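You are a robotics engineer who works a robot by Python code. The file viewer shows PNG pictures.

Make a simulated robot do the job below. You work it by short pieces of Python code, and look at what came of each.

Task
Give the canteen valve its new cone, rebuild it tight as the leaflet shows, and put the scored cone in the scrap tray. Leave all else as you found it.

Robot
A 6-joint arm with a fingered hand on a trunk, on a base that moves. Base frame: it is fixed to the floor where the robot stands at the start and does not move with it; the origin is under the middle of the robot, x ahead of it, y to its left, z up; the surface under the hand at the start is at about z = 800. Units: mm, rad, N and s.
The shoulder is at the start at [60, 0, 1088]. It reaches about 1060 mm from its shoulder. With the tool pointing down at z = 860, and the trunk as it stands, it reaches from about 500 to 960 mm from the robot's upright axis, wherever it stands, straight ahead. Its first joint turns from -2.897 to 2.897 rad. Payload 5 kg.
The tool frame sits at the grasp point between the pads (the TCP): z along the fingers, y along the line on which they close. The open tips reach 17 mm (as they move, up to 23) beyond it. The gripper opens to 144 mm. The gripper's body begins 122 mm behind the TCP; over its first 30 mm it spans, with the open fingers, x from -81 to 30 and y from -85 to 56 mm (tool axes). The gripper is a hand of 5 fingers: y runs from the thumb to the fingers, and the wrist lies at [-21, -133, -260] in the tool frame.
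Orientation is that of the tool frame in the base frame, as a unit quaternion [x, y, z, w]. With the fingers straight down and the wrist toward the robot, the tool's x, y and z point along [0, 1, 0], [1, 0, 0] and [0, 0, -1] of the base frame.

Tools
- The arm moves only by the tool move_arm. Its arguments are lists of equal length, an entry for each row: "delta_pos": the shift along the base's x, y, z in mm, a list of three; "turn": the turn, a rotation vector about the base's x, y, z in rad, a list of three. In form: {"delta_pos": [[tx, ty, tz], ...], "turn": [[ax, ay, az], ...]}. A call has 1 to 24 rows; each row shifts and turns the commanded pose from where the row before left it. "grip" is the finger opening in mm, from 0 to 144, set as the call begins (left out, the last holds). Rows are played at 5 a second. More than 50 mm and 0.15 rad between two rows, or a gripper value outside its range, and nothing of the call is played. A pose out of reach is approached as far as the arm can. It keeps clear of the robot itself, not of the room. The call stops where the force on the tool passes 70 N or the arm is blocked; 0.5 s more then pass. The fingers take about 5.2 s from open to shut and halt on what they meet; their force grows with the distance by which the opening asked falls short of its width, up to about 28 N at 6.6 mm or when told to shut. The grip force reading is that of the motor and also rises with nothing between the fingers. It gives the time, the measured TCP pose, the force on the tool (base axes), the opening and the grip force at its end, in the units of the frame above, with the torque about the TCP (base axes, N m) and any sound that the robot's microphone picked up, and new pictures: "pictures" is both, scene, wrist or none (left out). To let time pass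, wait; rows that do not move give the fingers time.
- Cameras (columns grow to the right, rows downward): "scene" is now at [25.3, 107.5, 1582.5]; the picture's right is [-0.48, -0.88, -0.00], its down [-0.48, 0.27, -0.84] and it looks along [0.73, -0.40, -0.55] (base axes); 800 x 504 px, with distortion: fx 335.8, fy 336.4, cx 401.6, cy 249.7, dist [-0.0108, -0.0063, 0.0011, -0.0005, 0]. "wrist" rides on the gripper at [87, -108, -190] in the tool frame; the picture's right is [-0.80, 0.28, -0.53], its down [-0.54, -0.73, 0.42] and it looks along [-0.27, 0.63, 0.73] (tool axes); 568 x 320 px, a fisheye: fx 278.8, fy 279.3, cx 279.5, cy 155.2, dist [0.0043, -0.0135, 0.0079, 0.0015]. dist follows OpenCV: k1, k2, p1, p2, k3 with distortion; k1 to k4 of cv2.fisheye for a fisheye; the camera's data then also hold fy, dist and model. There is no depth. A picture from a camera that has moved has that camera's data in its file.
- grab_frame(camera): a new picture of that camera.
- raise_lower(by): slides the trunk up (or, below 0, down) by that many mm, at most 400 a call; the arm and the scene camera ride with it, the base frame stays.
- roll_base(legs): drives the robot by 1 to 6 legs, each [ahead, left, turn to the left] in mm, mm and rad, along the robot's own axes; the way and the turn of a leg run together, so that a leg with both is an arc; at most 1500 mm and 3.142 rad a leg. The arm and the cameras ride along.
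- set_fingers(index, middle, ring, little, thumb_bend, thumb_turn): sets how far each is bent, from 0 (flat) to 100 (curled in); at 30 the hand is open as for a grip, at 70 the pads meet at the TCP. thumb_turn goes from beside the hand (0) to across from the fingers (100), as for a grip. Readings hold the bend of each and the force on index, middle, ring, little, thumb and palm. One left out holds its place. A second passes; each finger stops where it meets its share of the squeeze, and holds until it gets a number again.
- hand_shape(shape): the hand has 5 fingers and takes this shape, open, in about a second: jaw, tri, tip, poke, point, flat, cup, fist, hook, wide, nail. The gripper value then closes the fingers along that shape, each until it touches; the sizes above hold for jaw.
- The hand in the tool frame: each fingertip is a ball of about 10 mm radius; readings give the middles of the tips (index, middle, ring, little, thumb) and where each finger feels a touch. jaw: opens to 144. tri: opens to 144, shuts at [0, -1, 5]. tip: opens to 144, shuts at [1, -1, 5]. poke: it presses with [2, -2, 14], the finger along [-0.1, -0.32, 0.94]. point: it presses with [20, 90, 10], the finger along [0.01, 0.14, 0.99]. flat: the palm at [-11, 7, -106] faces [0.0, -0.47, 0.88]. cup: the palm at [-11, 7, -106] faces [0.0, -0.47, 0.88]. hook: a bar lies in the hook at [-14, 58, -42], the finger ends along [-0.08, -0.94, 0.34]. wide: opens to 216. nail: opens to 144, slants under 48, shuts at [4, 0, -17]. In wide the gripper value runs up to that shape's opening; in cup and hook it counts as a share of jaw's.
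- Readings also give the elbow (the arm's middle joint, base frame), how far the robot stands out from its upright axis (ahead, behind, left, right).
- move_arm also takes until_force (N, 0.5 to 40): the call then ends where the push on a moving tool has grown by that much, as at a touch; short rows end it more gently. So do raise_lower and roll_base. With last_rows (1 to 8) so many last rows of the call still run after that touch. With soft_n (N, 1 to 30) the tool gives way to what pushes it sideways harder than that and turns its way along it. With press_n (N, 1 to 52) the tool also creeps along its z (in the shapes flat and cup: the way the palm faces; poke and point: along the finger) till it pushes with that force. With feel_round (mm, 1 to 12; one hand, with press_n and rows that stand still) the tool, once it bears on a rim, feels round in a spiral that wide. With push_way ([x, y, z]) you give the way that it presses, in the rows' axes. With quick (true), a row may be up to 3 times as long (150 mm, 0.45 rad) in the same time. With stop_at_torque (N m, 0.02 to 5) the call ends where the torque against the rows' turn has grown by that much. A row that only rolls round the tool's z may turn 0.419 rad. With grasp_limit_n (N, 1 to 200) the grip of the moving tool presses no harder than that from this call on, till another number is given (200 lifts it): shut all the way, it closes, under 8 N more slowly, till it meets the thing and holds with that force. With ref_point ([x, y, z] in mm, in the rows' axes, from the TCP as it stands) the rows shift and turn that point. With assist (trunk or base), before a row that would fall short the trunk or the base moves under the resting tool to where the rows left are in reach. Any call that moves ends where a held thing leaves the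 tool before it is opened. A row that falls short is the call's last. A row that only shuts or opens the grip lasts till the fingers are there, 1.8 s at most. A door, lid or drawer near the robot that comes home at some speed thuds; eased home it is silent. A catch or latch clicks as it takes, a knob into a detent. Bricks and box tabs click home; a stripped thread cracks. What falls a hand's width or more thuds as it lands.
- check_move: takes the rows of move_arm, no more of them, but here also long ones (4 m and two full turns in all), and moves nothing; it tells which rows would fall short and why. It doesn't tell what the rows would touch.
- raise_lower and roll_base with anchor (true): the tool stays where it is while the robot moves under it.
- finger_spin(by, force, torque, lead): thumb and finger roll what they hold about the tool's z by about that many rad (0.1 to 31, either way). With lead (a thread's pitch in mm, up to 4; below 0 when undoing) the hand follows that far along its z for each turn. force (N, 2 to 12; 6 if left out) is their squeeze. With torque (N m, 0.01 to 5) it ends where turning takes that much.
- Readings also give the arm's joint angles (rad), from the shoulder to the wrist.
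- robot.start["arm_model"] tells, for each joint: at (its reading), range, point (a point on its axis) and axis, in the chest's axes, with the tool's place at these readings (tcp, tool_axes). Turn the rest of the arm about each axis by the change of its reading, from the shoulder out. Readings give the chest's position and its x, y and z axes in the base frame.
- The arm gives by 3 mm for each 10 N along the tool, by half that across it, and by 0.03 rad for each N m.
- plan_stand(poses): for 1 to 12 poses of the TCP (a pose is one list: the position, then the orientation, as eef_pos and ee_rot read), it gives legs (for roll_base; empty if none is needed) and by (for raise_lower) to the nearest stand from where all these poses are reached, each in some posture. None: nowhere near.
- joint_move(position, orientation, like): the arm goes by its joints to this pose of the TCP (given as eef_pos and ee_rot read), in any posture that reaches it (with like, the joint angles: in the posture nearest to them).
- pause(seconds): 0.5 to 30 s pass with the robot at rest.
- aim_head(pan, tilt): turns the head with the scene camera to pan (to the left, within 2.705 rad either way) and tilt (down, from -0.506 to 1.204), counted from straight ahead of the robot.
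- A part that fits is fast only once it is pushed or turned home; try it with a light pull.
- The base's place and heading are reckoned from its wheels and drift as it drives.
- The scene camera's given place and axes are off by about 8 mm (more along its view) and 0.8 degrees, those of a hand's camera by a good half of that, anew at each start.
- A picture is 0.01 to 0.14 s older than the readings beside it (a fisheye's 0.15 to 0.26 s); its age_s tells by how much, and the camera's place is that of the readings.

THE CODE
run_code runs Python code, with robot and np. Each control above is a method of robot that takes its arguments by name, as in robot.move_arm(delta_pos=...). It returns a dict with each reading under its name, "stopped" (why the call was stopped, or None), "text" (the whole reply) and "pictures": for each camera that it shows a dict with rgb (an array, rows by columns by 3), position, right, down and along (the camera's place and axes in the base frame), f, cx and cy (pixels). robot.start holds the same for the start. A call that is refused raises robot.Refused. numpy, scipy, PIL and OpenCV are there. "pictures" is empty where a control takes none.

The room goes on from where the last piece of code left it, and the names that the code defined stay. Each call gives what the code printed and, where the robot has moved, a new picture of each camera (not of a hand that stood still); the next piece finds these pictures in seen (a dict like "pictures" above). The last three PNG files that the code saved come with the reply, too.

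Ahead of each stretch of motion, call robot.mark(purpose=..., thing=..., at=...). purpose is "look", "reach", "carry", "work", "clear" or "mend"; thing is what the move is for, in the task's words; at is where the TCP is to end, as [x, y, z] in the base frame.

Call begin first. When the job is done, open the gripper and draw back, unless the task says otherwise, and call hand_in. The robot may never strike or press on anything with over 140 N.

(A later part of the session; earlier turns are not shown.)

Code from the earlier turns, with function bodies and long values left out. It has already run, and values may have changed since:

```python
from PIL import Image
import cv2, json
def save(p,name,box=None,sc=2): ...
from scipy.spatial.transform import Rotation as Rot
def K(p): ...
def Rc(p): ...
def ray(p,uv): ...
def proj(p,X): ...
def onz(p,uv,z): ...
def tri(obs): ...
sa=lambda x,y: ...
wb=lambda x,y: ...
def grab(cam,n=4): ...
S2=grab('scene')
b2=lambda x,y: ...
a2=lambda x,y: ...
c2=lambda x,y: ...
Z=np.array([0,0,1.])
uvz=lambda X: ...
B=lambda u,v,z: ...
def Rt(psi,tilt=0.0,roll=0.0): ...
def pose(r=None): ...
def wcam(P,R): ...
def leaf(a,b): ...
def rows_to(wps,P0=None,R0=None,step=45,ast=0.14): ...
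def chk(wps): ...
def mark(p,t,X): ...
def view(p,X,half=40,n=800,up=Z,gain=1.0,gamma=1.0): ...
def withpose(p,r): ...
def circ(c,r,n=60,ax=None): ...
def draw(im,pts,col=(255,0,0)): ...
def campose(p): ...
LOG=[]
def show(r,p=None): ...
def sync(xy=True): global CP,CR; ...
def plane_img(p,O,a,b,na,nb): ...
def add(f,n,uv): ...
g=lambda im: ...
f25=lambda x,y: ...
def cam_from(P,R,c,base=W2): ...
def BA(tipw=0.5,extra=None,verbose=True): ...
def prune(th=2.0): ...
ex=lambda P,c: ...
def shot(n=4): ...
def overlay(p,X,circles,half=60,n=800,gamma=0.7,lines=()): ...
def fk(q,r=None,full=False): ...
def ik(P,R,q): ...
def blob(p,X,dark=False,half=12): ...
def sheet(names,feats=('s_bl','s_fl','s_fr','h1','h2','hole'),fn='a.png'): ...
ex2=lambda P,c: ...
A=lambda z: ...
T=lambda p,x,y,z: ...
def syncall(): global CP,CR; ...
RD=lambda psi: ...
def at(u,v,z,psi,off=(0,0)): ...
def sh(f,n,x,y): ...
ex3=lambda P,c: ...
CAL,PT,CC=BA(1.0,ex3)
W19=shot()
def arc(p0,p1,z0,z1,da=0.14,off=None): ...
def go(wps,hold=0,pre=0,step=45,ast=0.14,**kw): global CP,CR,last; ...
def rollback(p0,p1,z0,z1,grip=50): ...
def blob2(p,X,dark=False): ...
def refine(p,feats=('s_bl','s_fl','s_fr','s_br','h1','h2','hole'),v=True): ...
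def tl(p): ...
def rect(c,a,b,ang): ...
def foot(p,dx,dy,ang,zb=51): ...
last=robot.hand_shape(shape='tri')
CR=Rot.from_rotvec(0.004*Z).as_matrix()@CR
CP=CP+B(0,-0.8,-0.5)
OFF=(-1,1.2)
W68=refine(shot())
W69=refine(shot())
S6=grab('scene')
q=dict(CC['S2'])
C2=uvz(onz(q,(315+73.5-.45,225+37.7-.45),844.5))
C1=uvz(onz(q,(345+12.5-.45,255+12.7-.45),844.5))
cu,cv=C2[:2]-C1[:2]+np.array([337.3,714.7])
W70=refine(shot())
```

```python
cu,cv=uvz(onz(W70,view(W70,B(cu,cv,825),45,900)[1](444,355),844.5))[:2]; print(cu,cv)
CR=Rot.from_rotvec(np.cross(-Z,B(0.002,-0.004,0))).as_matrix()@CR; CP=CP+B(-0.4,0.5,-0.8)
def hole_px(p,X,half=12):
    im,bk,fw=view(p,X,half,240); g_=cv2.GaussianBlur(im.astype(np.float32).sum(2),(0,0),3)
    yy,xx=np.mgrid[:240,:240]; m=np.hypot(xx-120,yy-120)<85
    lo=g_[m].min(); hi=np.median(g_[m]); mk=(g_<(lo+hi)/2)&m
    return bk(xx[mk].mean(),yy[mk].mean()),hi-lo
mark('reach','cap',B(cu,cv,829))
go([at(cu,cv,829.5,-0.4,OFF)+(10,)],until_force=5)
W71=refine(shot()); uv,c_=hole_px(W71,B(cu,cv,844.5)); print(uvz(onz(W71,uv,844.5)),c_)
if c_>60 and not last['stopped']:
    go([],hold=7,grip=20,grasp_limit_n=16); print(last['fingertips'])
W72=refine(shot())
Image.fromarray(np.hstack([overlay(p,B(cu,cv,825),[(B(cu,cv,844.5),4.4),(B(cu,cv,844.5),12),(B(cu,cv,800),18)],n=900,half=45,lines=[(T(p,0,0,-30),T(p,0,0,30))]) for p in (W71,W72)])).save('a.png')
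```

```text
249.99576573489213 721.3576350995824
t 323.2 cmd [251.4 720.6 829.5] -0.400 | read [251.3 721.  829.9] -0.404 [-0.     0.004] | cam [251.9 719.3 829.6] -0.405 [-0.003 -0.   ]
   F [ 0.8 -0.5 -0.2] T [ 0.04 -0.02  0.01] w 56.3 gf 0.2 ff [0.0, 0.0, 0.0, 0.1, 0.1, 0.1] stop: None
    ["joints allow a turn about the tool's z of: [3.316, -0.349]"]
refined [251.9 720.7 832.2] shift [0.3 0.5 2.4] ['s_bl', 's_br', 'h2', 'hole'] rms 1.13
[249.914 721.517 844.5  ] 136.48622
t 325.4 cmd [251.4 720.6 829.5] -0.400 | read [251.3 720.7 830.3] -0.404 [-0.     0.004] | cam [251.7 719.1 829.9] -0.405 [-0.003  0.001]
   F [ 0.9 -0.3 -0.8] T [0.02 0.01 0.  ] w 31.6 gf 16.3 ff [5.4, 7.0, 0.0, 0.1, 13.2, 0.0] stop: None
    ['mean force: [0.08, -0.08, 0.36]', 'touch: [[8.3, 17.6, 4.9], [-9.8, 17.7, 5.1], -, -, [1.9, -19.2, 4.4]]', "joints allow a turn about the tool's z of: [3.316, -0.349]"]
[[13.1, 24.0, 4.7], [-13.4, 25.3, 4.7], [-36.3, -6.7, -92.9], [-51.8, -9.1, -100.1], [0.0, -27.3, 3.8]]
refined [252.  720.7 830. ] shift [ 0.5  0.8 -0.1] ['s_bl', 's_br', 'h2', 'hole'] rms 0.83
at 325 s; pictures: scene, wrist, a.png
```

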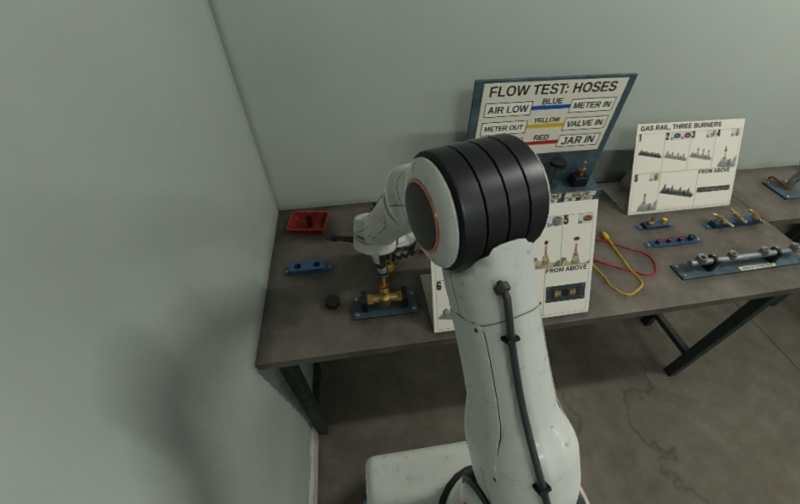

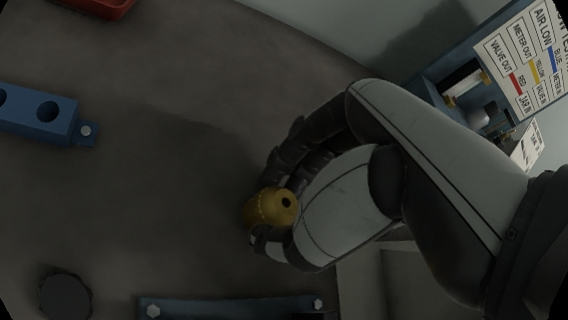

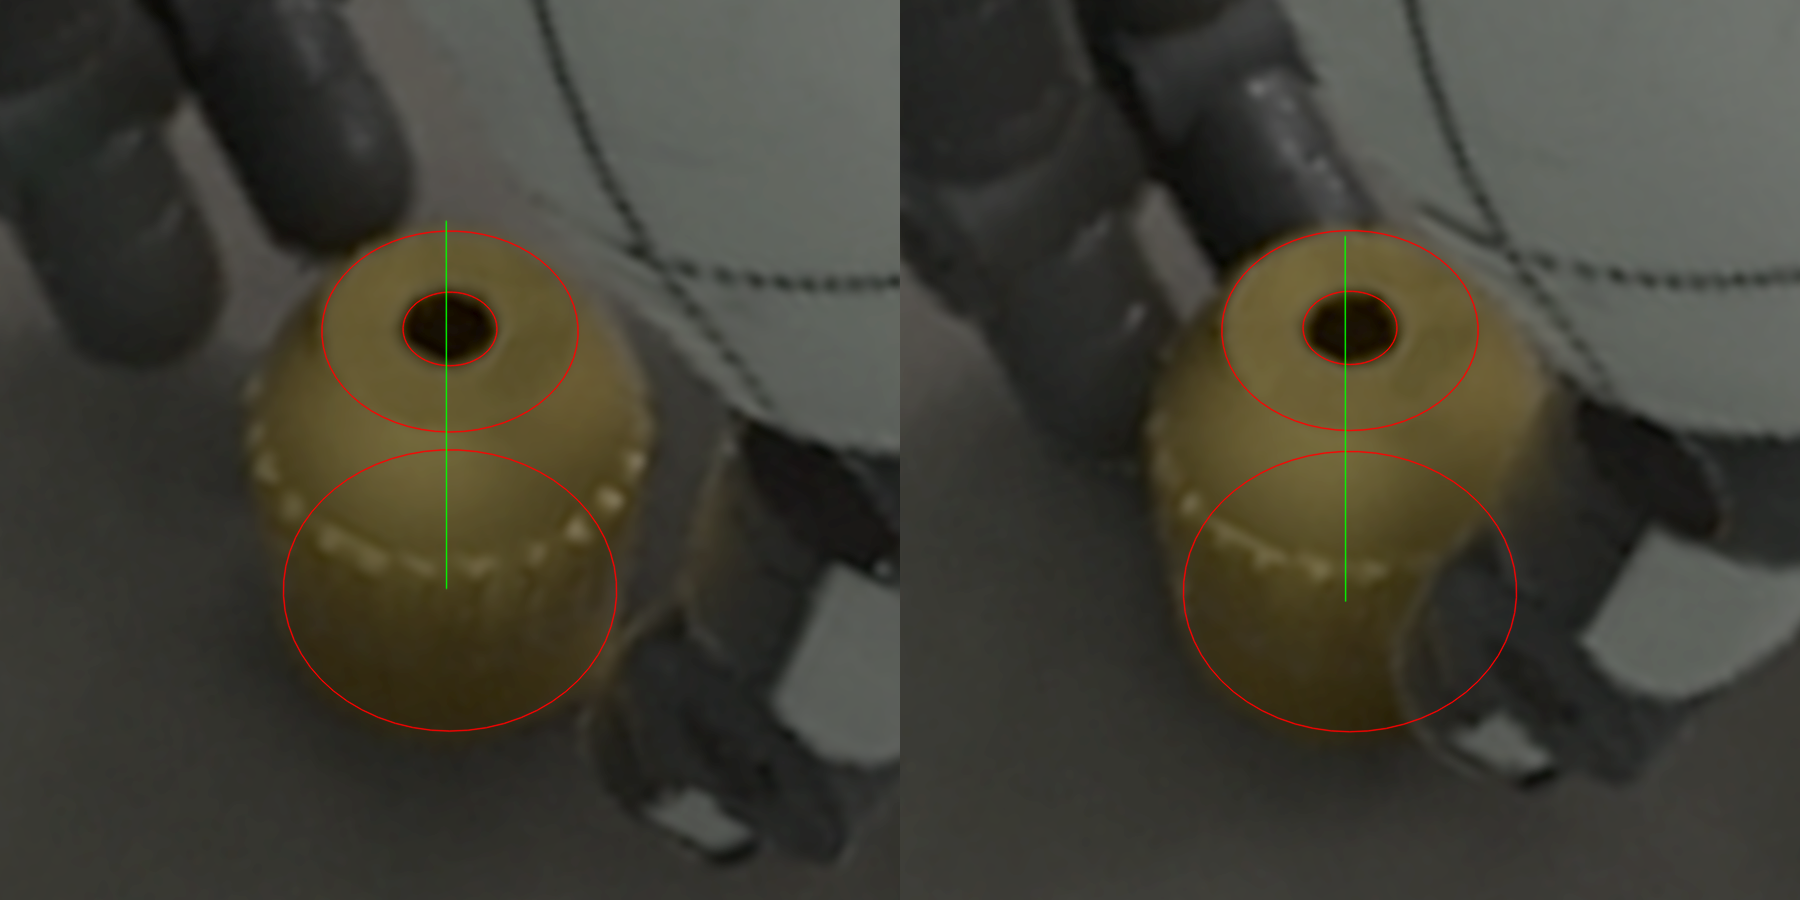

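```python
def capoff(p,zt=-14.5):
    uv,c_=hole_px(p,T(p,-1,1,zt)); d=p['R'].T@ray(p,uv); o=p['R'].T@(p['position']-p['P'])
    return o+d*(zt-o[2])/d[2]
print(capoff(W72))
mark('carry','cap',A(887))
go([(B(253,720,850),Rt(-0.4),10),(B(265,705,930),Rt(-0.37),30),(B(272,670,965),Rt(-0.33),30),(B(274,620,967),Rt(-0.3),25),(B(274,607,957),Rt(-0.3),9)],hold=1)
W73=refine(shot()); o=capoff(W73); print(o,uvz(T(W73,*o)))
Image.fromarray(np.hstack([overlay(p,T(p,0,0,25),[(T(p,o[0],o[1],-14.5),4.4),(T(p,o[0],o[1],30),18.5),(B(272.1,607.4,890),11)],n=900,half=50) for p in (W72,W73)])).save('a.png')
```

```text
[ -1.749   1.186 -14.5  ]
t 328.6 cmd [274. 607. 957.] -0.300 | read [275.8 604.4 959.7] -0.300 [0. 0.] | cam [274.3 605.7 958.3] -0.300 [-0.001 -0.   ]
   F [ 0.6 -0.8 -2. ] T [ 0.    0.01 -0.01] w 31.6 gf 16.0 ff [5.1, 7.8, 0.1, 0.0, 13.1, 0.0] stop: None
    ['touch: [[8.6, 18.3, 5.6], [-10.5, 17.7, 6.4], -, -, [0.9, -19.0, 3.9]]', "joints allow a turn about the tool's z of: [3.316, -0.175]"]
refined [273.9 606.7 958.4] shift [-1.2  1.6 -0.7] ['s_bl', 's_fl', 's_fr', 'h1', 'h2', 'hole'] rms 0.69
[ -2.688   1.535 -14.5  ] [270.844 607.367 972.855]
at 329 s; pictures: scene, wrist, a.png
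```

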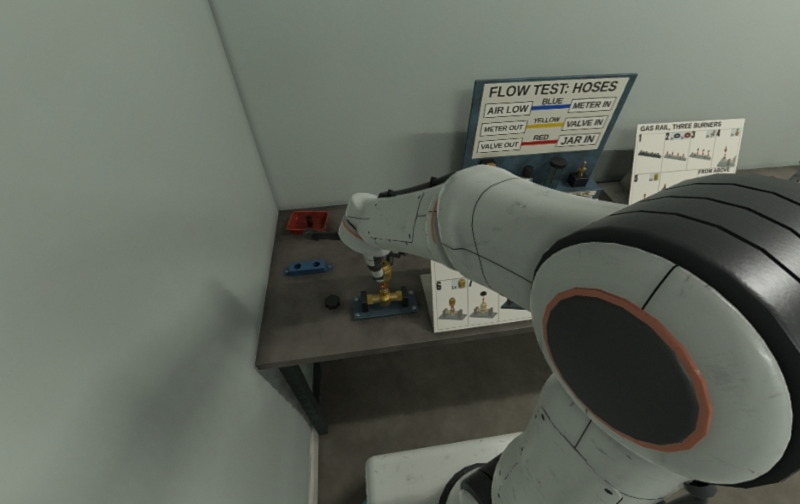

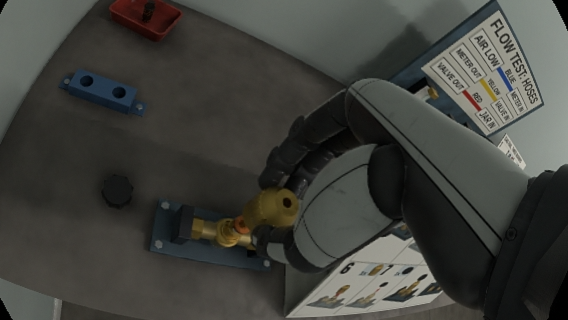

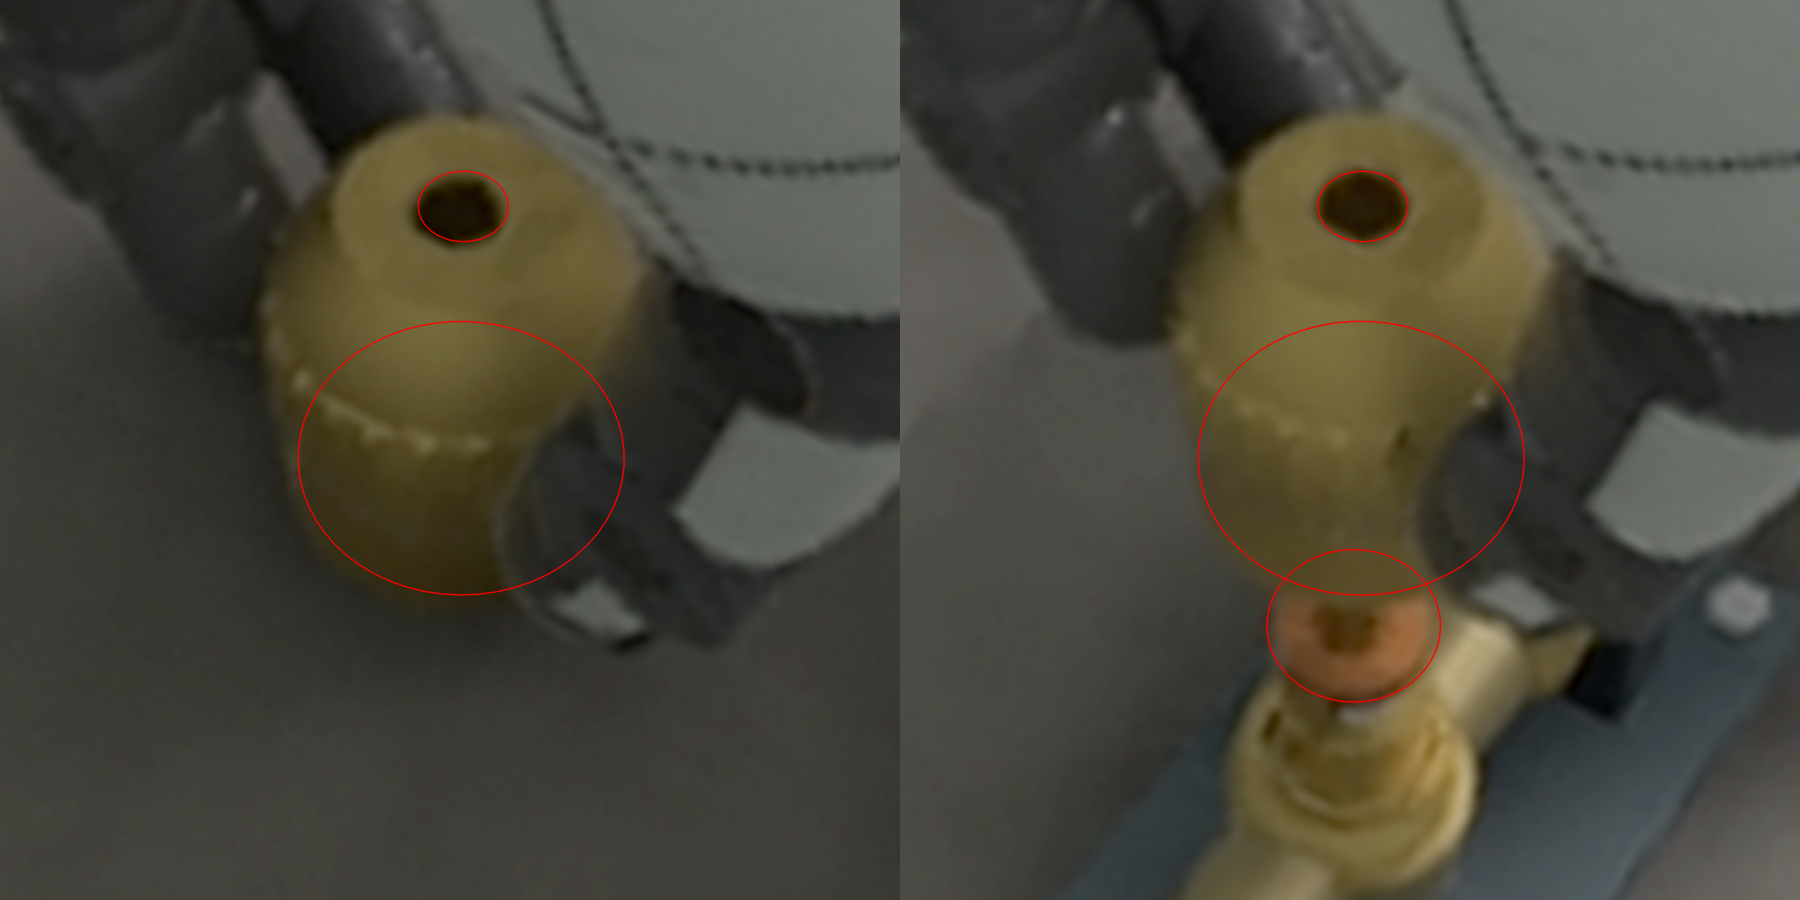

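```python
go([(B(275.1,607.1,914),Rt(-0.3),5)],until_force=3)
W74=refine(shot()); o=capoff(W74); H=uvz(T(W74,*o)); print(o,H)
assert not last['stopped']
d=B(272.2-H[0],607.4-H[1],0)*0.8
P1=CP+d-Z*3
go([(P1,Rt(-0.3),1.5),(P1-Z*30,Rt(-0.3),1.5)],until_force=3.5)
W75=refine(shot()); print(last['fingertips'])
cs=[(B(272.2,607.4,916.5),4)]
Image.fromarray(np.hstack([overlay(p,A(890),cs,n=900,half=50) for p in (W74,W75)])).save('a.png')
```

```text
t 330.8 cmd [275.1 607.1 914. ] -0.300 | read [277.  606.4 914.8] -0.300 [-0.002  0.008] | cam [275.2 606.8 914.8] -0.299 [-0.005  0.006]
   F [-0.8  0.7 -1.3] T [-0.   -0.03 -0.01] w 31.3 gf 16.3 ff [5.3, 7.5, 0.1, 0.0, 12.7, 0.1] stop: None
    ['touch: [[8.2, 17.7, 4.6], [-9.6, 18.2, 5.5], -, -, [1.8, -19.3, 3.5]]', "joints allow a turn about the tool's z of: [3.316, -0.175]"]
refined [275.5 606.7 915.4] shift [-0.6  0.1  0.6] ['s_bl', 's_fl', 'h1', 'h2', 'hole'] rms 0.41
[ -2.065   1.035 -14.5  ] [273.266 606.97  929.914]
t 336.0 cmd [274.3 607.4 881. ] -0.300 | read [274.8 609.2 885.7] -0.300 [-0.003  0.01 ] | cam [274.5 606.9 885.6] -0.301 [-0.005  0.006]
   F [-0.3  1.6 -0.1] T [-0.03  0.02  0.01] w 31.9 gf 16.2 ff [6.7, 9.1, 0.0, 0.0, 13.2, 0.0] stop: stopped in row 23: the force on the tool changed by as much as was asked; the commanded pose now lies on the row's line, as far along as the tool got
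    ['touch: [[6.7, 18.3, 5.8], [-10.3, 18.2, 5.0], -, -, [0.2, -19.2, 3.9]]', "joints allow a turn about the tool's z of: [3.316, -0.349]", "stopped in row 23: the force on the tool changed by as much as was asked; the commanded pose now lies on the row's line, as far along as the tool got"]
refined [274.4 607.5 885.2] shift [-0.3 -0.5 -0.5] ['s_bl', 's_fl', 'h1', 'h2', 'hole'] rms 0.33
[[12.3, 23.3, 6.1], [-13.2, 24.9, 4.4], [-36.1, -6.5, -92.8], [-53.0, -6.6, -100.3], [-1.1, -27.3, 3.9]]
at 336 s; pictures: scene, wrist, a.png
```

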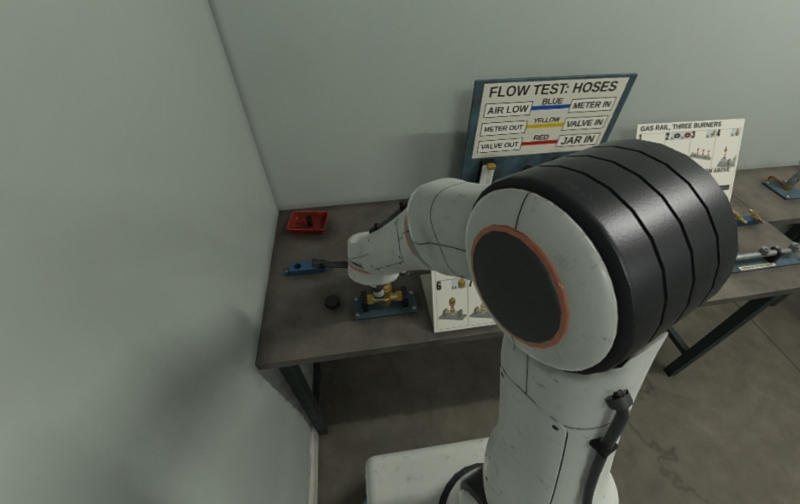

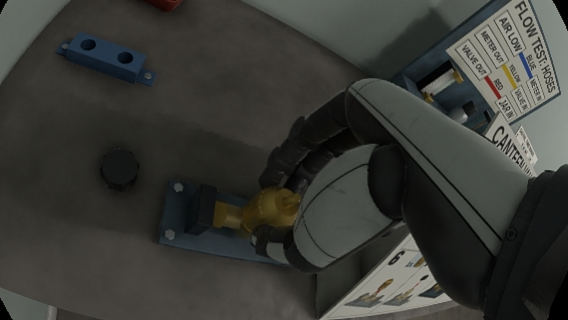

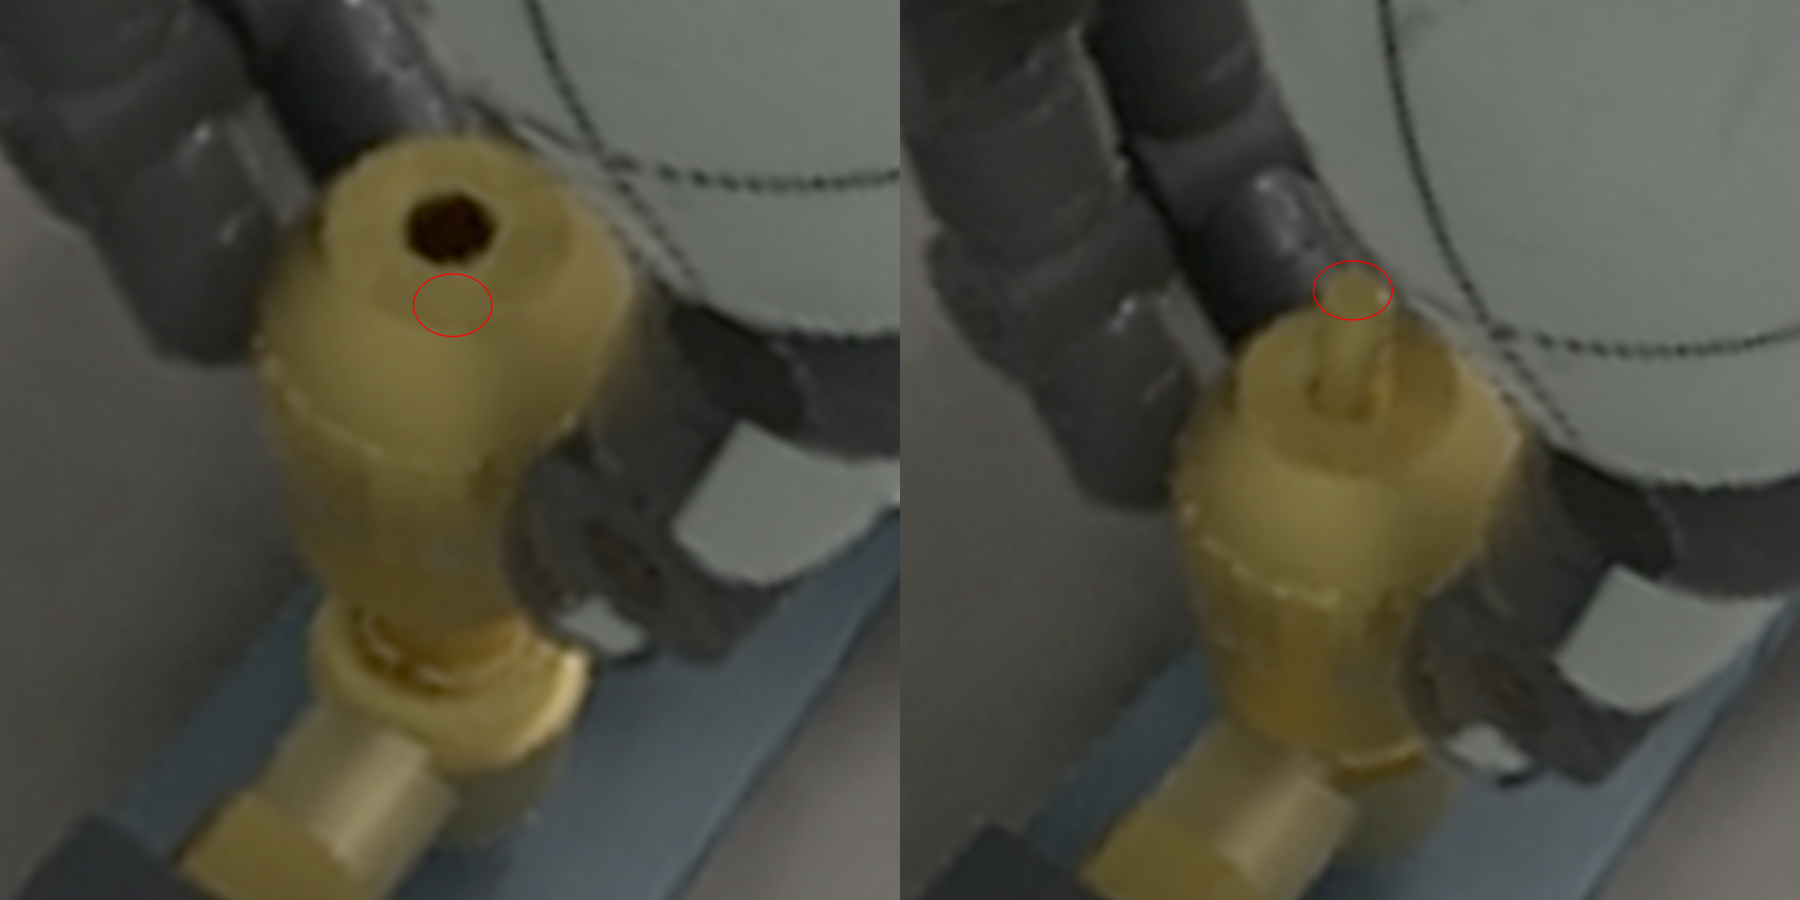

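```python
sync(False); CR=Rot.from_rotvec(np.cross(-Z,B(-0.003,0.005,0))).as_matrix()@CR
AXU,AXV=272.4,607.7; OFF=(-1.5,0.8)
mark('work','cap (screw tight)',A(879))
z=uvz(CP)[2]
go([at(AXU,AXV,z-1.6,-0.3,OFF)+(1,)]+arc(-0.3,-2.6,z-1.6,z-3.2,0.13),ast=0.148,hold=2,stop_at_torque=0.25)
W76=refine(shot()); on=2.3
if not last['stopped']:
    go([(CP+Z*4.5,CR,1.5)],hold=3)
Image.fromarray(np.hstack([overlay(p,A(885),cs+[(A(895),12)],n=900,half=50) for p in (W75,W76)])).save('a.png')
```

```text
t 341.7 cmd [271.5 609.1 882.4] 3.683 | read [271.6 609.9 884.7] 3.683 [-0.008 -0.001] | cam [271.3 608.8 883.3] 3.684 [-0.004  0.   ]
   F [-1.7  2.6  5.9] T [-0.02 -0.08  0.04] w 31.5 gf 16.0 ff [7.4, 8.2, 0.0, 0.1, 14.0, 0.0] stop: None
    ['mean force: [0.27, -1.9, 5.09]', 'touch: [[8.0, 18.5, 5.8], [-10.5, 17.9, 5.2], -, -, [1.1, -19.4, 3.4]]', "joints allow a turn about the tool's z of: [0.873, -2.618]"]
refined [272.1 608.8 884. ] shift [ 0.7 -0.5  0. ] ['s_bl', 's_fr', 's_br'] rms 0.41
t 343.0 cmd [271.5 609.1 886.9] 3.683 | read [271.7 608.2 884.7] 3.683 [-0.006 -0.001] | cam [271.2 608.6 884. ] 3.685 [-0.003 -0.001]
   F [-1.9  2.7 -3.4] T [-0.03 -0.01  0.02] w 31.4 gf 16.5 ff [6.8, 7.2, 0.0, 0.0, 14.0, 0.0] stop: None
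    ['mean force: [0.83, -2.62, -3.17]', 'touch: [[7.8, 18.1, 6.0], [-9.7, 17.9, 4.9], -, -, [1.4, -19.0, 4.9]]', "joints allow a turn about the tool's z of: [0.873, -2.618]"]
at 343 s; pictures: scene, wrist, a.png
```

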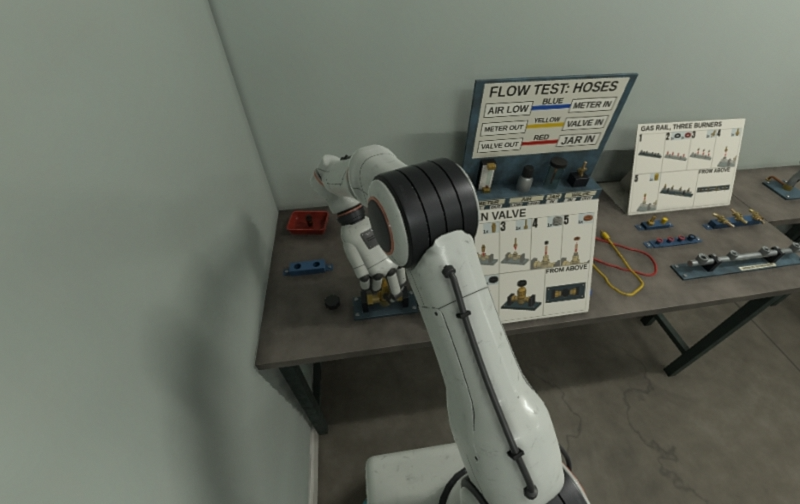

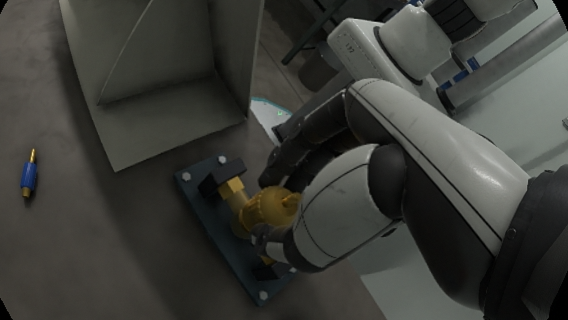

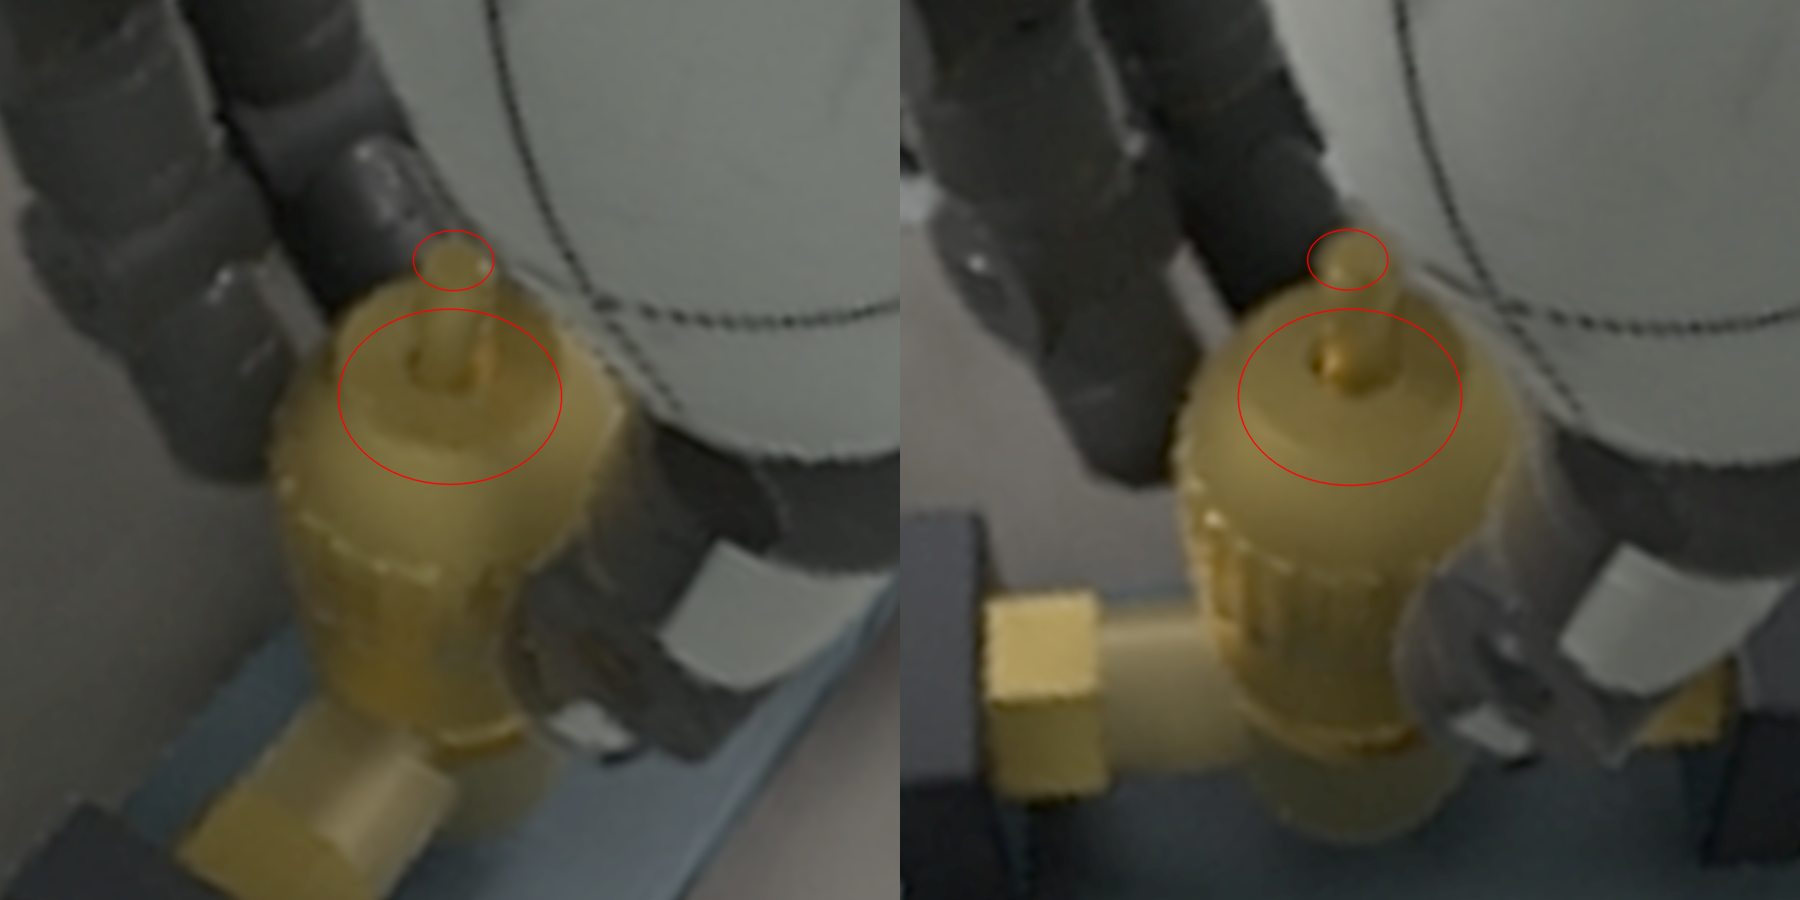

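```python
def trim(g=0.35):
    global CP,CR
    _,_,P,P2,R,R2=LOG[-1]
    CP=CP+g*((P+P2)/2-CP)
    CR=Rot.from_rotvec(g*Rot.from_matrix(Rot.from_matrix([R,R2]).mean().as_matrix()@CR.T).as_rotvec()).as_matrix()@CR
def stroke_on(z0,lim=16,tq=0.22):
    rollback(-2.6,-0.3,0,z0); trim()
    go([],hold=4,grip=20,grasp_limit_n=lim)
    p=shot()
    r=go(arc(-0.3,-2.6,z0,z0-1.6,0.145),ast=0.148,hold=1,stop_at_torque=tq)
    return r,p
OFF=(-1.2,1.0); ims=[]
for k in range(5):
    r,p=stroke_on(884.3-on*0.24); ims.append(overlay(p,A(885),cs+[(A(895),12)],n=360,half=45))
    if r['stopped'] or 'heard' in r or last['width']<22: break
    on+=2.3
print(on)
Image.fromarray(np.hstack(ims)).save('a.png')
```

```text
t 348.2 cmd [273.8 607.2 883.7] -0.300 | read [274.2 606.8 883.7] -0.298 [-0.001 -0.003] | cam [273.3 607.1 883.1] -0.296 [-0.003 -0.001]
   F [-0.2  0.2  0.3] T [-0.01 -0.01 -0.02] w 49.6 gf 0.1 ff [0.1, 0.1, 0.1, 0.0, 0.1, 0.1] stop: None
    ["joints allow a turn about the tool's z of: [3.316, -0.349]"]
t 350.1 cmd [273.8 607.1 883.6] -0.299 | read [274.1 607.5 882.7] -0.302 [ 0.003 -0.001] | cam [272.9 608.  882.1] -0.301 [-0.002 -0.002]
   F [-1.2  1.9 -0.1] T [-0.01  0.03 -0.02] w 30.5 gf 11.2 ff [5.4, 6.0, 0.0, 0.1, 9.8, 0.0] stop: None
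    ['mean force: [0.47, -1.4, 0.08]', 'touch: [[9.1, 16.4, 5.6], [-7.8, 19.4, 6.4], -, -, [-0.8, -18.4, 4.3]]', "joints allow a turn about the tool's z of: [3.316, -0.349]"]
t 354.0 cmd [271.9 609.1 882.1] 3.683 | read [273.3 609.4 882.5] 3.675 [-0.004 -0.   ] | cam [270.9 608.1 882.8] 3.677 [ 0.    -0.001]
   F [-2.9  1.   0.5] T [ 0.02 -0.02  0.02] w 30.9 gf 15.6 ff [8.1, 6.6, 0.1, 0.0, 13.4, 0.0] stop: None
    ['touch: [[8.9, 16.6, 5.9], [-8.3, 18.9, 5.9], -, -, [-0.4, -17.2, 3.8]]', "joints allow a turn about the tool's z of: [0.873, -2.618]"]
t 359.1 cmd [273.8 607.1 883.2] -0.300 | read [275.  606.5 884.1] -0.300 [-0.001  0.002] | cam [274.4 607.  883.1] -0.300 [-0.002  0.003]
   F [ 0.6 -0.2 -1.1] T [-0.   -0.03  0.04] w 50.0 gf 0.0 ff [0.0, 0.1, 0.0, 0.1, 0.0, 0.0] stop: None
    ["joints allow a turn about the tool's z of: [3.316, -0.349]"]
t 360.9 cmd [274.1 607.  883.3] -0.300 | read [274.9 606.9 882.9] -0.304 [0.002 0.001] | cam [272.8 606.7 881.6] -0.302 [-0.001  0.002]
   F [0.1 0.2 0.4] T [-0.04  0.06 -0.02] w 32.7 gf 10.9 ff [4.2, 4.5, 0.0, 0.1, 8.4, 0.1] stop: None
    ['mean force: [0.14, -0.2, -0.06]', 'touch: [[7.7, 18.8, 5.3], [-9.9, 19.0, 4.8], -, -, [-1.1, -17.7, 4.3]]', "joints allow a turn about the tool's z of: [3.316, -0.349]"]
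t 364.5 cmd [271.9 609.2 881.5] 3.683 | read [271.7 609.4 881.8] 3.672 [-0.01   0.001] | cam [271.3 609.8 882.1] 3.674 [-0.007  0.001]
   F [-4.8  1.1  3. ] T [ 0.06 -0.02  0.08] w 30.8 gf 16.2 ff [8.7, 7.7, 0.0, 0.0, 13.8, 0.0] stop: None
    ['touch: [[9.6, 17.7, 6.6], [-9.9, 19.4, 6.1], -, -, [-1.3, -19.5, 3.5]]', "joints allow a turn about the tool's z of: [0.873, -2.618]"]
t 370.8 cmd [273.8 607.1 882.6] -0.300 | read [275.6 606.8 882.6] -0.296 [0.001 0.003] | cam [275.2 606.2 882.4] -0.294 [-0.     0.001]
   F [-0.5 -0.5  0.5] T [-0.03 -0.01  0.  ] w 48.2 gf 0.1 ff [0.1, 0.0, 0.1, 0.1, 0.0, 0.0] stop: None
    ["joints allow a turn about the tool's z of: [3.316, -0.349]"]
t 372.7 cmd [274.4 606.9 882.6] -0.298 | read [274.  606.6 883. ] -0.302 [0.002 0.004] | cam [272.5 606.3 881.5] -0.302 [-0.001  0.003]
   F [-0.5  0.7  0.6] T [-0.01 -0.02 -0.01] w 28.5 gf 16.1 ff [8.0, 9.6, 0.0, 0.0, 15.5, 0.0] stop: None
    ['mean force: [0.28, -1.05, 0.19]', 'touch: [[9.1, 16.8, 6.4], [-8.9, 19.0, 5.6], -, -, [1.6, -18.5, 4.3]]', "joints allow a turn about the tool's z of: [3.316, -0.349]"]
t 376.4 cmd [271.9 609.2 881. ] 3.683 | read [271.5 608.6 882.2] 3.676 [-0.004 -0.002] | cam [271.8 609.  880.8] 3.677 [-0.002 -0.005]
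   F [-1.6 -1.8  2.4] T [ 0.04 -0.09  0.04] w 29.2 gf 15.9 ff [8.8, 10.4, 0.1, 0.1, 15.3, 0.1] stop: None
    ['touch: [[9.2, 16.8, 6.4], [-9.4, 17.7, 5.6], -, -, [1.5, -18.9, 3.8]]', "joints allow a turn about the tool's z of: [0.873, -2.618]"]
t 381.3 cmd [273.8 607.1 882.1] -0.300 | read [274.9 606.6 882. ] -0.296 [-0.002 -0.004] | cam [273.8 606.1 880.7] -0.297 [-0.004 -0.005]
   F [-0.2 -0.8  0.8] T [ 0.01 -0.02  0.01] w 49.5 gf 0.1 ff [0.1, 0.0, 0.0, 0.0, 0.1, 0.1] stop: None
    ["joints allow a turn about the tool's z of: [3.316, -0.349]"]
t 383.2 cmd [274.  606.8 881.8] -0.299 | read [274.2 608.3 881.9] -0.306 [ 0.001 -0.002] | cam [273.2 607.6 881.8] -0.304 [-0.001 -0.001]
   F [ 0.8  0.3 -0.1] T [-0.03  0.   -0.02] w 29.8 gf 16.0 ff [7.9, 8.0, 0.0, 0.0, 14.7, 0.0] stop: None
    ['mean force: [0.26, -0.31, 0.19]', 'touch: [[9.7, 17.4, 5.9], [-9.3, 18.4, 4.8], -, -, [-1.7, -18.8, 4.3]]', "joints allow a turn about the tool's z of: [3.316, -0.349]"]
t 386.8 cmd [271.8 609.2 880.5] 3.683 | read [272.4 608.  881.3] 3.680 [-0.014 -0.003] | cam [271.5 608.6 881. ] 3.680 [-0.01  -0.005]
   F [-1.7 -4.   2.4] T [ 0.04 -0.03  0.04] w 30.0 gf 15.9 ff [9.6, 10.0, 0.1, 0.0, 14.3, 0.0] stop: None
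    ['touch: [[10.0, 17.5, 6.3], [-8.8, 18.7, 6.2], -, -, [-1.9, -18.3, 4.3]]', "joints allow a turn about the tool's z of: [0.873, -2.618]"]
t 392.7 cmd [273.9 607.1 881.5] -0.300 | read [274.  607.  881.9] -0.304 [ 0.005 -0.001] | cam [273.  606.5 881.5] -0.304 [ 0.003 -0.003]
   F [-0.2  0.9  0.2] T [0.05 0.05 0.01] w 49.9 gf 0.1 ff [0.0, 0.1, 0.0, 0.0, 0.0, 0.2] stop: None
    ["joints allow a turn about the tool's z of: [3.316, -0.349]"]
t 394.3 cmd [273.7 607.  881.6] -0.301 | read [273.8 607.1 881.8] -0.306 [0.006 0.001] | cam [272.8 606.7 881.4] -0.306 [ 0.004 -0.002]
   F [ 0.1 -0.  -0.2] T [-0.03  0.    0.03] w 31.2 gf 16.3 ff [6.1, 6.7, 0.1, 0.1, 13.9, 0.1] stop: None
    ['mean force: [-0.01, 0.11, 0.37]', 'touch: [[8.1, 18.4, 5.5], [-9.8, 18.1, 4.1], -, -, [1.8, -19.3, 4.0]]', "joints allow a turn about the tool's z of: [3.316, -0.349]"]
t 398.0 cmd [271.8 609.2 879.9] 3.683 | read [273.7 610.3 880.9] 3.678 [-0.012 -0.005] | cam [273.7 609.4 880.3] 3.677 [-0.01  -0.004]
   F [ 0.8 -2.4  1.8] T [ 0.04 -0.03  0.04] w 31.3 gf 15.7 ff [7.1, 8.4, 0.1, 0.0, 14.3, 0.0] stop: None
    ['touch: [[8.2, 18.9, 5.5], [-9.4, 18.1, 5.3], -, -, [1.3, -18.0, 4.0]]', "joints allow a turn about the tool's z of: [0.873, -2.618]"]
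13.8
at 398 s; pictures: scene, wrist, a.png
```

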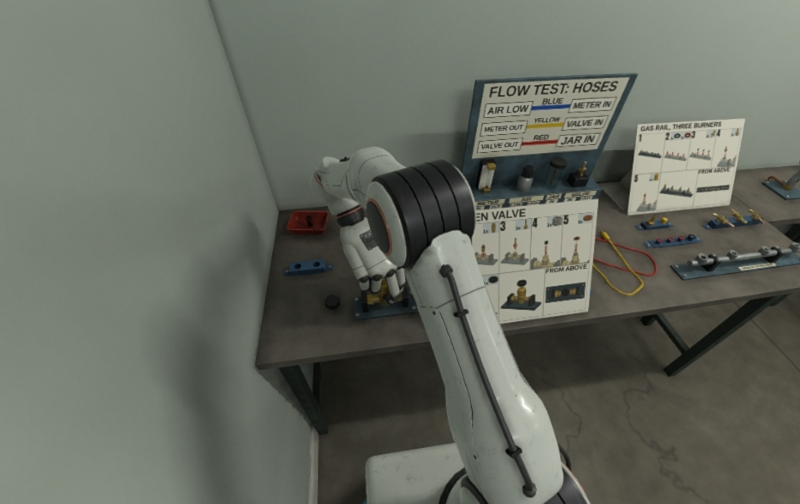

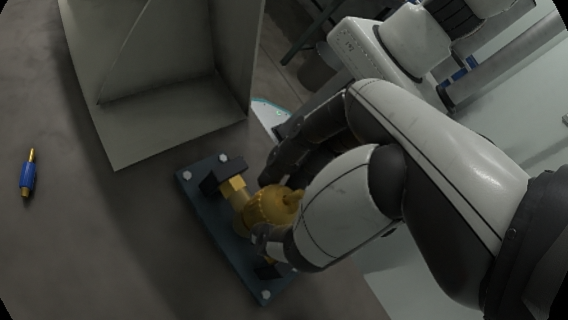

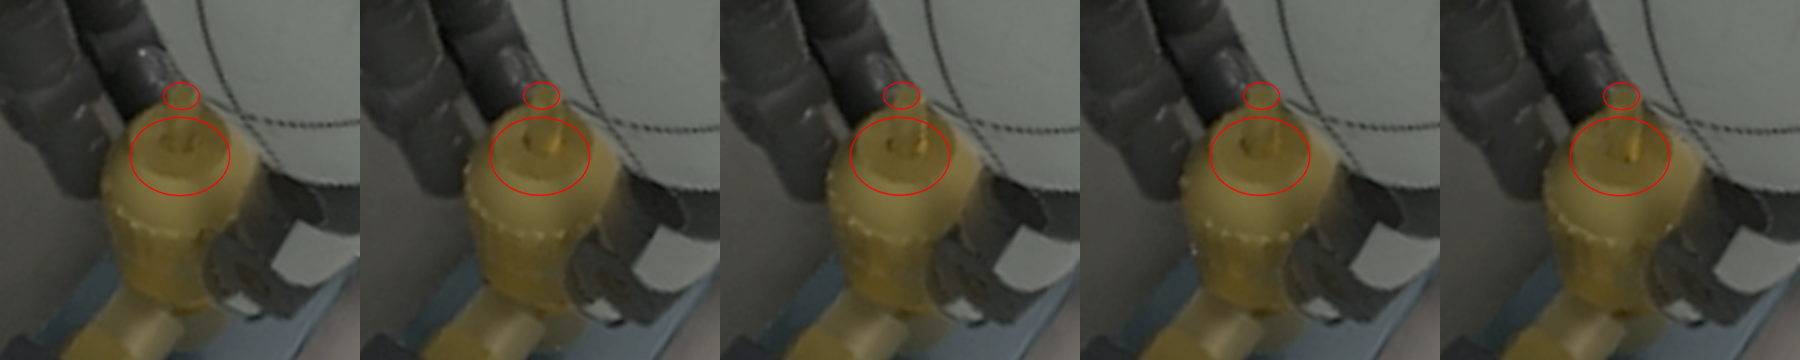

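```python
ims=[]
for k in range(6):
    r,p=stroke_on(884.3-on*0.24,lim=16 if on<20 else 26,tq=0.22); ims.append(overlay(p,A(885),cs+[(A(895),12)],n=300,half=45))
    if r['stopped'] or 'heard' in r or last['width']<22 or abs(r['wrist_torque'][2])>0.15: break
    on+=2.3
print(on,last['fingertips'])
W77=refine(shot())
Image.fromarray(np.hstack(ims)).save('a.png')
Image.fromarray(np.hstack([overlay(p,A(880),cs+[(A(895),12)],n=800,half=50) for p in (W19,W77)])).save('b.png')
```

```text
t 402.9 cmd [273.8 607.1 881. ] -0.300 | read [274.  606.9 882.1] -0.300 [ 0.    -0.004] | cam [271.7 607.1 881.3] -0.300 [-0.004 -0.003]
   F [0.  0.  0.9] T [ 0.01 -0.02 -0.02] w 50.3 gf 0.0 ff [0.0, 0.0, 0.0, 0.0, 0.1, 0.1] stop: None
    ["joints allow a turn about the tool's z of: [3.316, -0.349]"]
t 404.7 cmd [273.5 607.  881.2] -0.300 | read [274.1 607.7 880.9] -0.304 [-0.003  0.001] | cam [272.  606.  880.9] -0.304 [-0.004 -0.002]
   F [ 0.2 -0.8 -0.2] T [0.   0.   0.01] w 32.2 gf 10.8 ff [4.4, 3.8, 0.0, 0.0, 9.5, 0.1] stop: None
    ['mean force: [-0.17, 0.32, 0.16]', 'touch: [[9.5, 17.9, 4.7], [-8.5, 19.0, 5.6], -, -, [-0.7, -17.5, 3.5]]', "joints allow a turn about the tool's z of: [3.316, -0.349]"]
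t 408.3 cmd [271.9 609.2 879.3] 3.683 | read [273.  609.5 880.4] 3.678 [-0.014  0.001] | cam [272.4 608.1 880.6] 3.679 [-0.009 -0.002]
   F [ 1.  -2.1  1.7] T [ 0.01 -0.01  0.  ] w 30.8 gf 16.5 ff [8.4, 8.3, 0.0, 0.1, 13.4, 0.0] stop: None
    ['touch: [[8.4, 17.7, 6.5], [-8.1, 17.7, 5.4], -, -, [0.5, -17.6, 4.1]]', "joints allow a turn about the tool's z of: [0.873, -2.618]"]
t 413.2 cmd [273.8 607.1 880.4] -0.300 | read [274.8 607.5 881.5] -0.298 [ 0.005 -0.001] | cam [274.4 607.6 880.4] -0.300 [ 0.003 -0.001]
   F [-0.8 -0.7 -0.5] T [ 0.    0.01 -0.01] w 50.4 gf 0.1 ff [0.0, 0.0, 0.0, 0.1, 0.1, 0.1] stop: None
    ["joints allow a turn about the tool's z of: [3.316, -0.349]"]
t 415.0 cmd [274.1 607.3 880.6] -0.300 | read [274.7 607.8 881.2] -0.304 [ 0.007 -0.   ] | cam [273.2 606.7 880. ] -0.304 [ 0.005 -0.001]
   F [1.  0.9 0.1] T [ 0.01 -0.    0.03] w 33.3 gf 11.0 ff [5.5, 5.4, 0.1, 0.0, 9.8, 0.1] stop: None
    ['mean force: [0.88, -0.25, -0.05]', 'touch: [[8.0, 18.8, 5.0], [-10.8, 18.2, 5.6], -, -, [-2.4, -19.0, 4.1]]', "joints allow a turn about the tool's z of: [3.316, -0.349]"]
t 418.6 cmd [271.9 609.2 878.8] 3.683 | read [272.4 609.9 878.7] 3.678 [-0.013 -0.007] | cam [271.4 610.4 878.2] 3.681 [-0.01  -0.005]
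   F [-2.5 -1.2  3.7] T [ 0.04 -0.02  0.05] w 33.3 gf 16.0 ff [8.4, 8.5, 0.0, 0.0, 13.0, 0.0] stop: None
    ['touch: [[9.4, 17.9, 5.5], [-10.6, 18.8, 4.8], -, -, [-1.6, -19.3, 2.7]]', "joints allow a turn about the tool's z of: [0.873, -2.618]"]
t 423.6 cmd [273.8 607.1 879.9] -0.300 | read [274.8 607.6 878.7] -0.304 [0. 0.] | cam [273.9 607.6 878.6] -0.305 [-0.003 -0.   ]
   F [ 0.7  0.3 -0.6] T [0.04 0.03 0.01] w 52.0 gf 0.0 ff [0.1, 0.0, 0.0, 0.0, 0.1, 0.0] stop: None
    ["joints allow a turn about the tool's z of: [3.316, -0.349]"]
t 425.4 cmd [274.  607.3 879.5] -0.301 | read [274.3 607.8 878.7] -0.304 [0.001 0.003] | cam [274.2 607.1 878.1] -0.305 [-0.001  0.002]
   F [-0.9  1.4  0. ] T [ 0.04 -0.    0.02] w 30.5 gf 11.4 ff [4.8, 6.5, 0.0, 0.0, 10.3, 0.1] stop: None
    ['mean force: [0.23, -0.72, 0.06]', 'touch: [[8.6, 17.1, 4.9], [-8.1, 18.0, 5.3], -, -, [1.4, -19.5, 4.8]]', "joints allow a turn about the tool's z of: [3.316, -0.349]"]
t 428.9 cmd [271.9 609.2 878.3] 3.683 | read [273.3 608.7 877.7] 3.680 [-0.005 -0.007] | cam [271.6 609.5 877.9] 3.679 [-0.002 -0.006]
   F [-3.3 -2.6 -0.6] T [ 0.02 -0.04  0.04] w 29.3 gf 15.9 ff [8.1, 9.5, 0.1, 0.1, 14.2, 0.1] stop: None
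    ['touch: [[8.8, 17.8, 5.2], [-9.6, 18.1, 6.7], -, -, [0.5, -17.5, 4.4]]', "joints allow a turn about the tool's z of: [0.873, -2.618]"]
t 433.8 cmd [273.8 607.1 879.4] -0.300 | read [274.7 608.7 878.9] -0.296 [0.003 0.006] | cam [273.7 606.7 878.4] -0.296 [-0.     0.005]
   F [-0.  -1.   0.7] T [0.01 0.04 0.01] w 50.9 gf 0.0 ff [0.1, 0.1, 0.1, 0.0, 0.0, 0.0] stop: None
    ["joints allow a turn about the tool's z of: [3.316, -0.349]"]
t 435.7 cmd [273.9 607.3 879.1] -0.299 | read [274.9 606.5 877.9] -0.304 [0.002 0.008] | cam [273.6 606.7 877.8] -0.304 [0.001 0.005]
   F [ 1.4 -1.5 -0.6] T [ 0.03 -0.   -0.01] w 31.4 gf 25.8 ff [11.6, 11.0, 0.0, 0.0, 23.2, 0.0] stop: None
    ['mean force: [-0.13, 0.84, 0.08]', 'touch: [[8.5, 18.2, 4.9], [-9.5, 20.7, 4.9], -, -, [-0.8, -17.9, 3.7]]', "joints allow a turn about the tool's z of: [3.316, -0.349]"]
t 439.3 cmd [271.9 609.2 877.7] 3.683 | read [272.5 610.2 876.9] 3.672 [-0.012 -0.001] | cam [272.  608.6 877.1] 3.675 [-0.008 -0.001]
   F [0.4 1.8 0.3] T [0.01 0.06 0.06] w 30.1 gf 26.1 ff [13.2, 10.8, 0.0, 0.0, 23.5, 0.1] stop: None
    ['touch: [[9.4, 16.7, 4.8], [-7.7, 20.1, 5.0], -, -, [-1.3, -17.6, 5.2]]', "joints allow a turn about the tool's z of: [0.873, -2.618]"]
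t 444.3 cmd [273.9 607.1 878.8] -0.300 | read [274.6 606.4 878.7] -0.306 [-0.003  0.001] | cam [272.3 607.3 878.4] -0.305 [-0.003 -0.001]
   F [ 0.5 -0.9  0.4] T [0.03 0.01 0.03] w 50.6 gf 0.0 ff [0.0, 0.1, 0.1, 0.0, 0.0, 0.0] stop: None
    ["joints allow a turn about the tool's z of: [3.316, -0.349]"]
t 446.2 cmd [273.7 607.  878.7] -0.302 | read [273.8 606.3 878.2] -0.308 [-0.003  0.001] | cam [272.  606.6 877. ] -0.306 [-0.003 -0.001]
   F [-1. -3. -1.] T [-0.03  0.02  0.02] w 33.2 gf 25.8 ff [9.1, 9.8, 0.1, 0.1, 22.1, 0.0] stop: None
    ['mean force: [-1.36, 0.75, 0.03]', 'touch: [[7.8, 19.7, 5.6], [-11.4, 18.1, 4.4], -, -, [0.9, -17.5, 3.9]]', "joints allow a turn about the tool's z of: [3.316, -0.349]"]
t 450.2 cmd [271.9 609.1 877.2] 3.683 | read [271.5 611.  877.8] 3.698 [-0.008 -0.001] | cam [270.7 610.9 877.6] 3.696 [-0.007 -0.   ]
   F [-0.8  1.8  0. ] T [ 0.04 -0.    0.29] w 31.7 gf 26.1 ff [12.4, 11.8, 0.0, 0.0, 21.8, 0.1] stop: stopped in row 17: the torque grew by the amount asked; the commanded pose is now the measured one
    ['touch: [[9.5, 16.7, 5.0], [-9.5, 19.3, 5.0], -, -, [-5.6, -18.7, 2.9]]', "joints allow a turn about the tool's z of: [0.873, -2.618]", 'stopped in row 17: the torque grew by the amount asked; the commanded pose is now the measured one']
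23.000000000000004 [[13.6, 22.7, 5.5], [-12.2, 27.8, 4.3], [-34.5, -5.7, -92.3], [-53.1, -8.7, -99.7], [-3.4, -26.6, 3.6]]
refined [271.7 610.1 877.6] shift [ 0.6 -0.9 -0.1] ['s_bl', 's_fr', 's_br'] rms 0.42
at 450 s; pictures: scene, wrist, a.png, b.png
```

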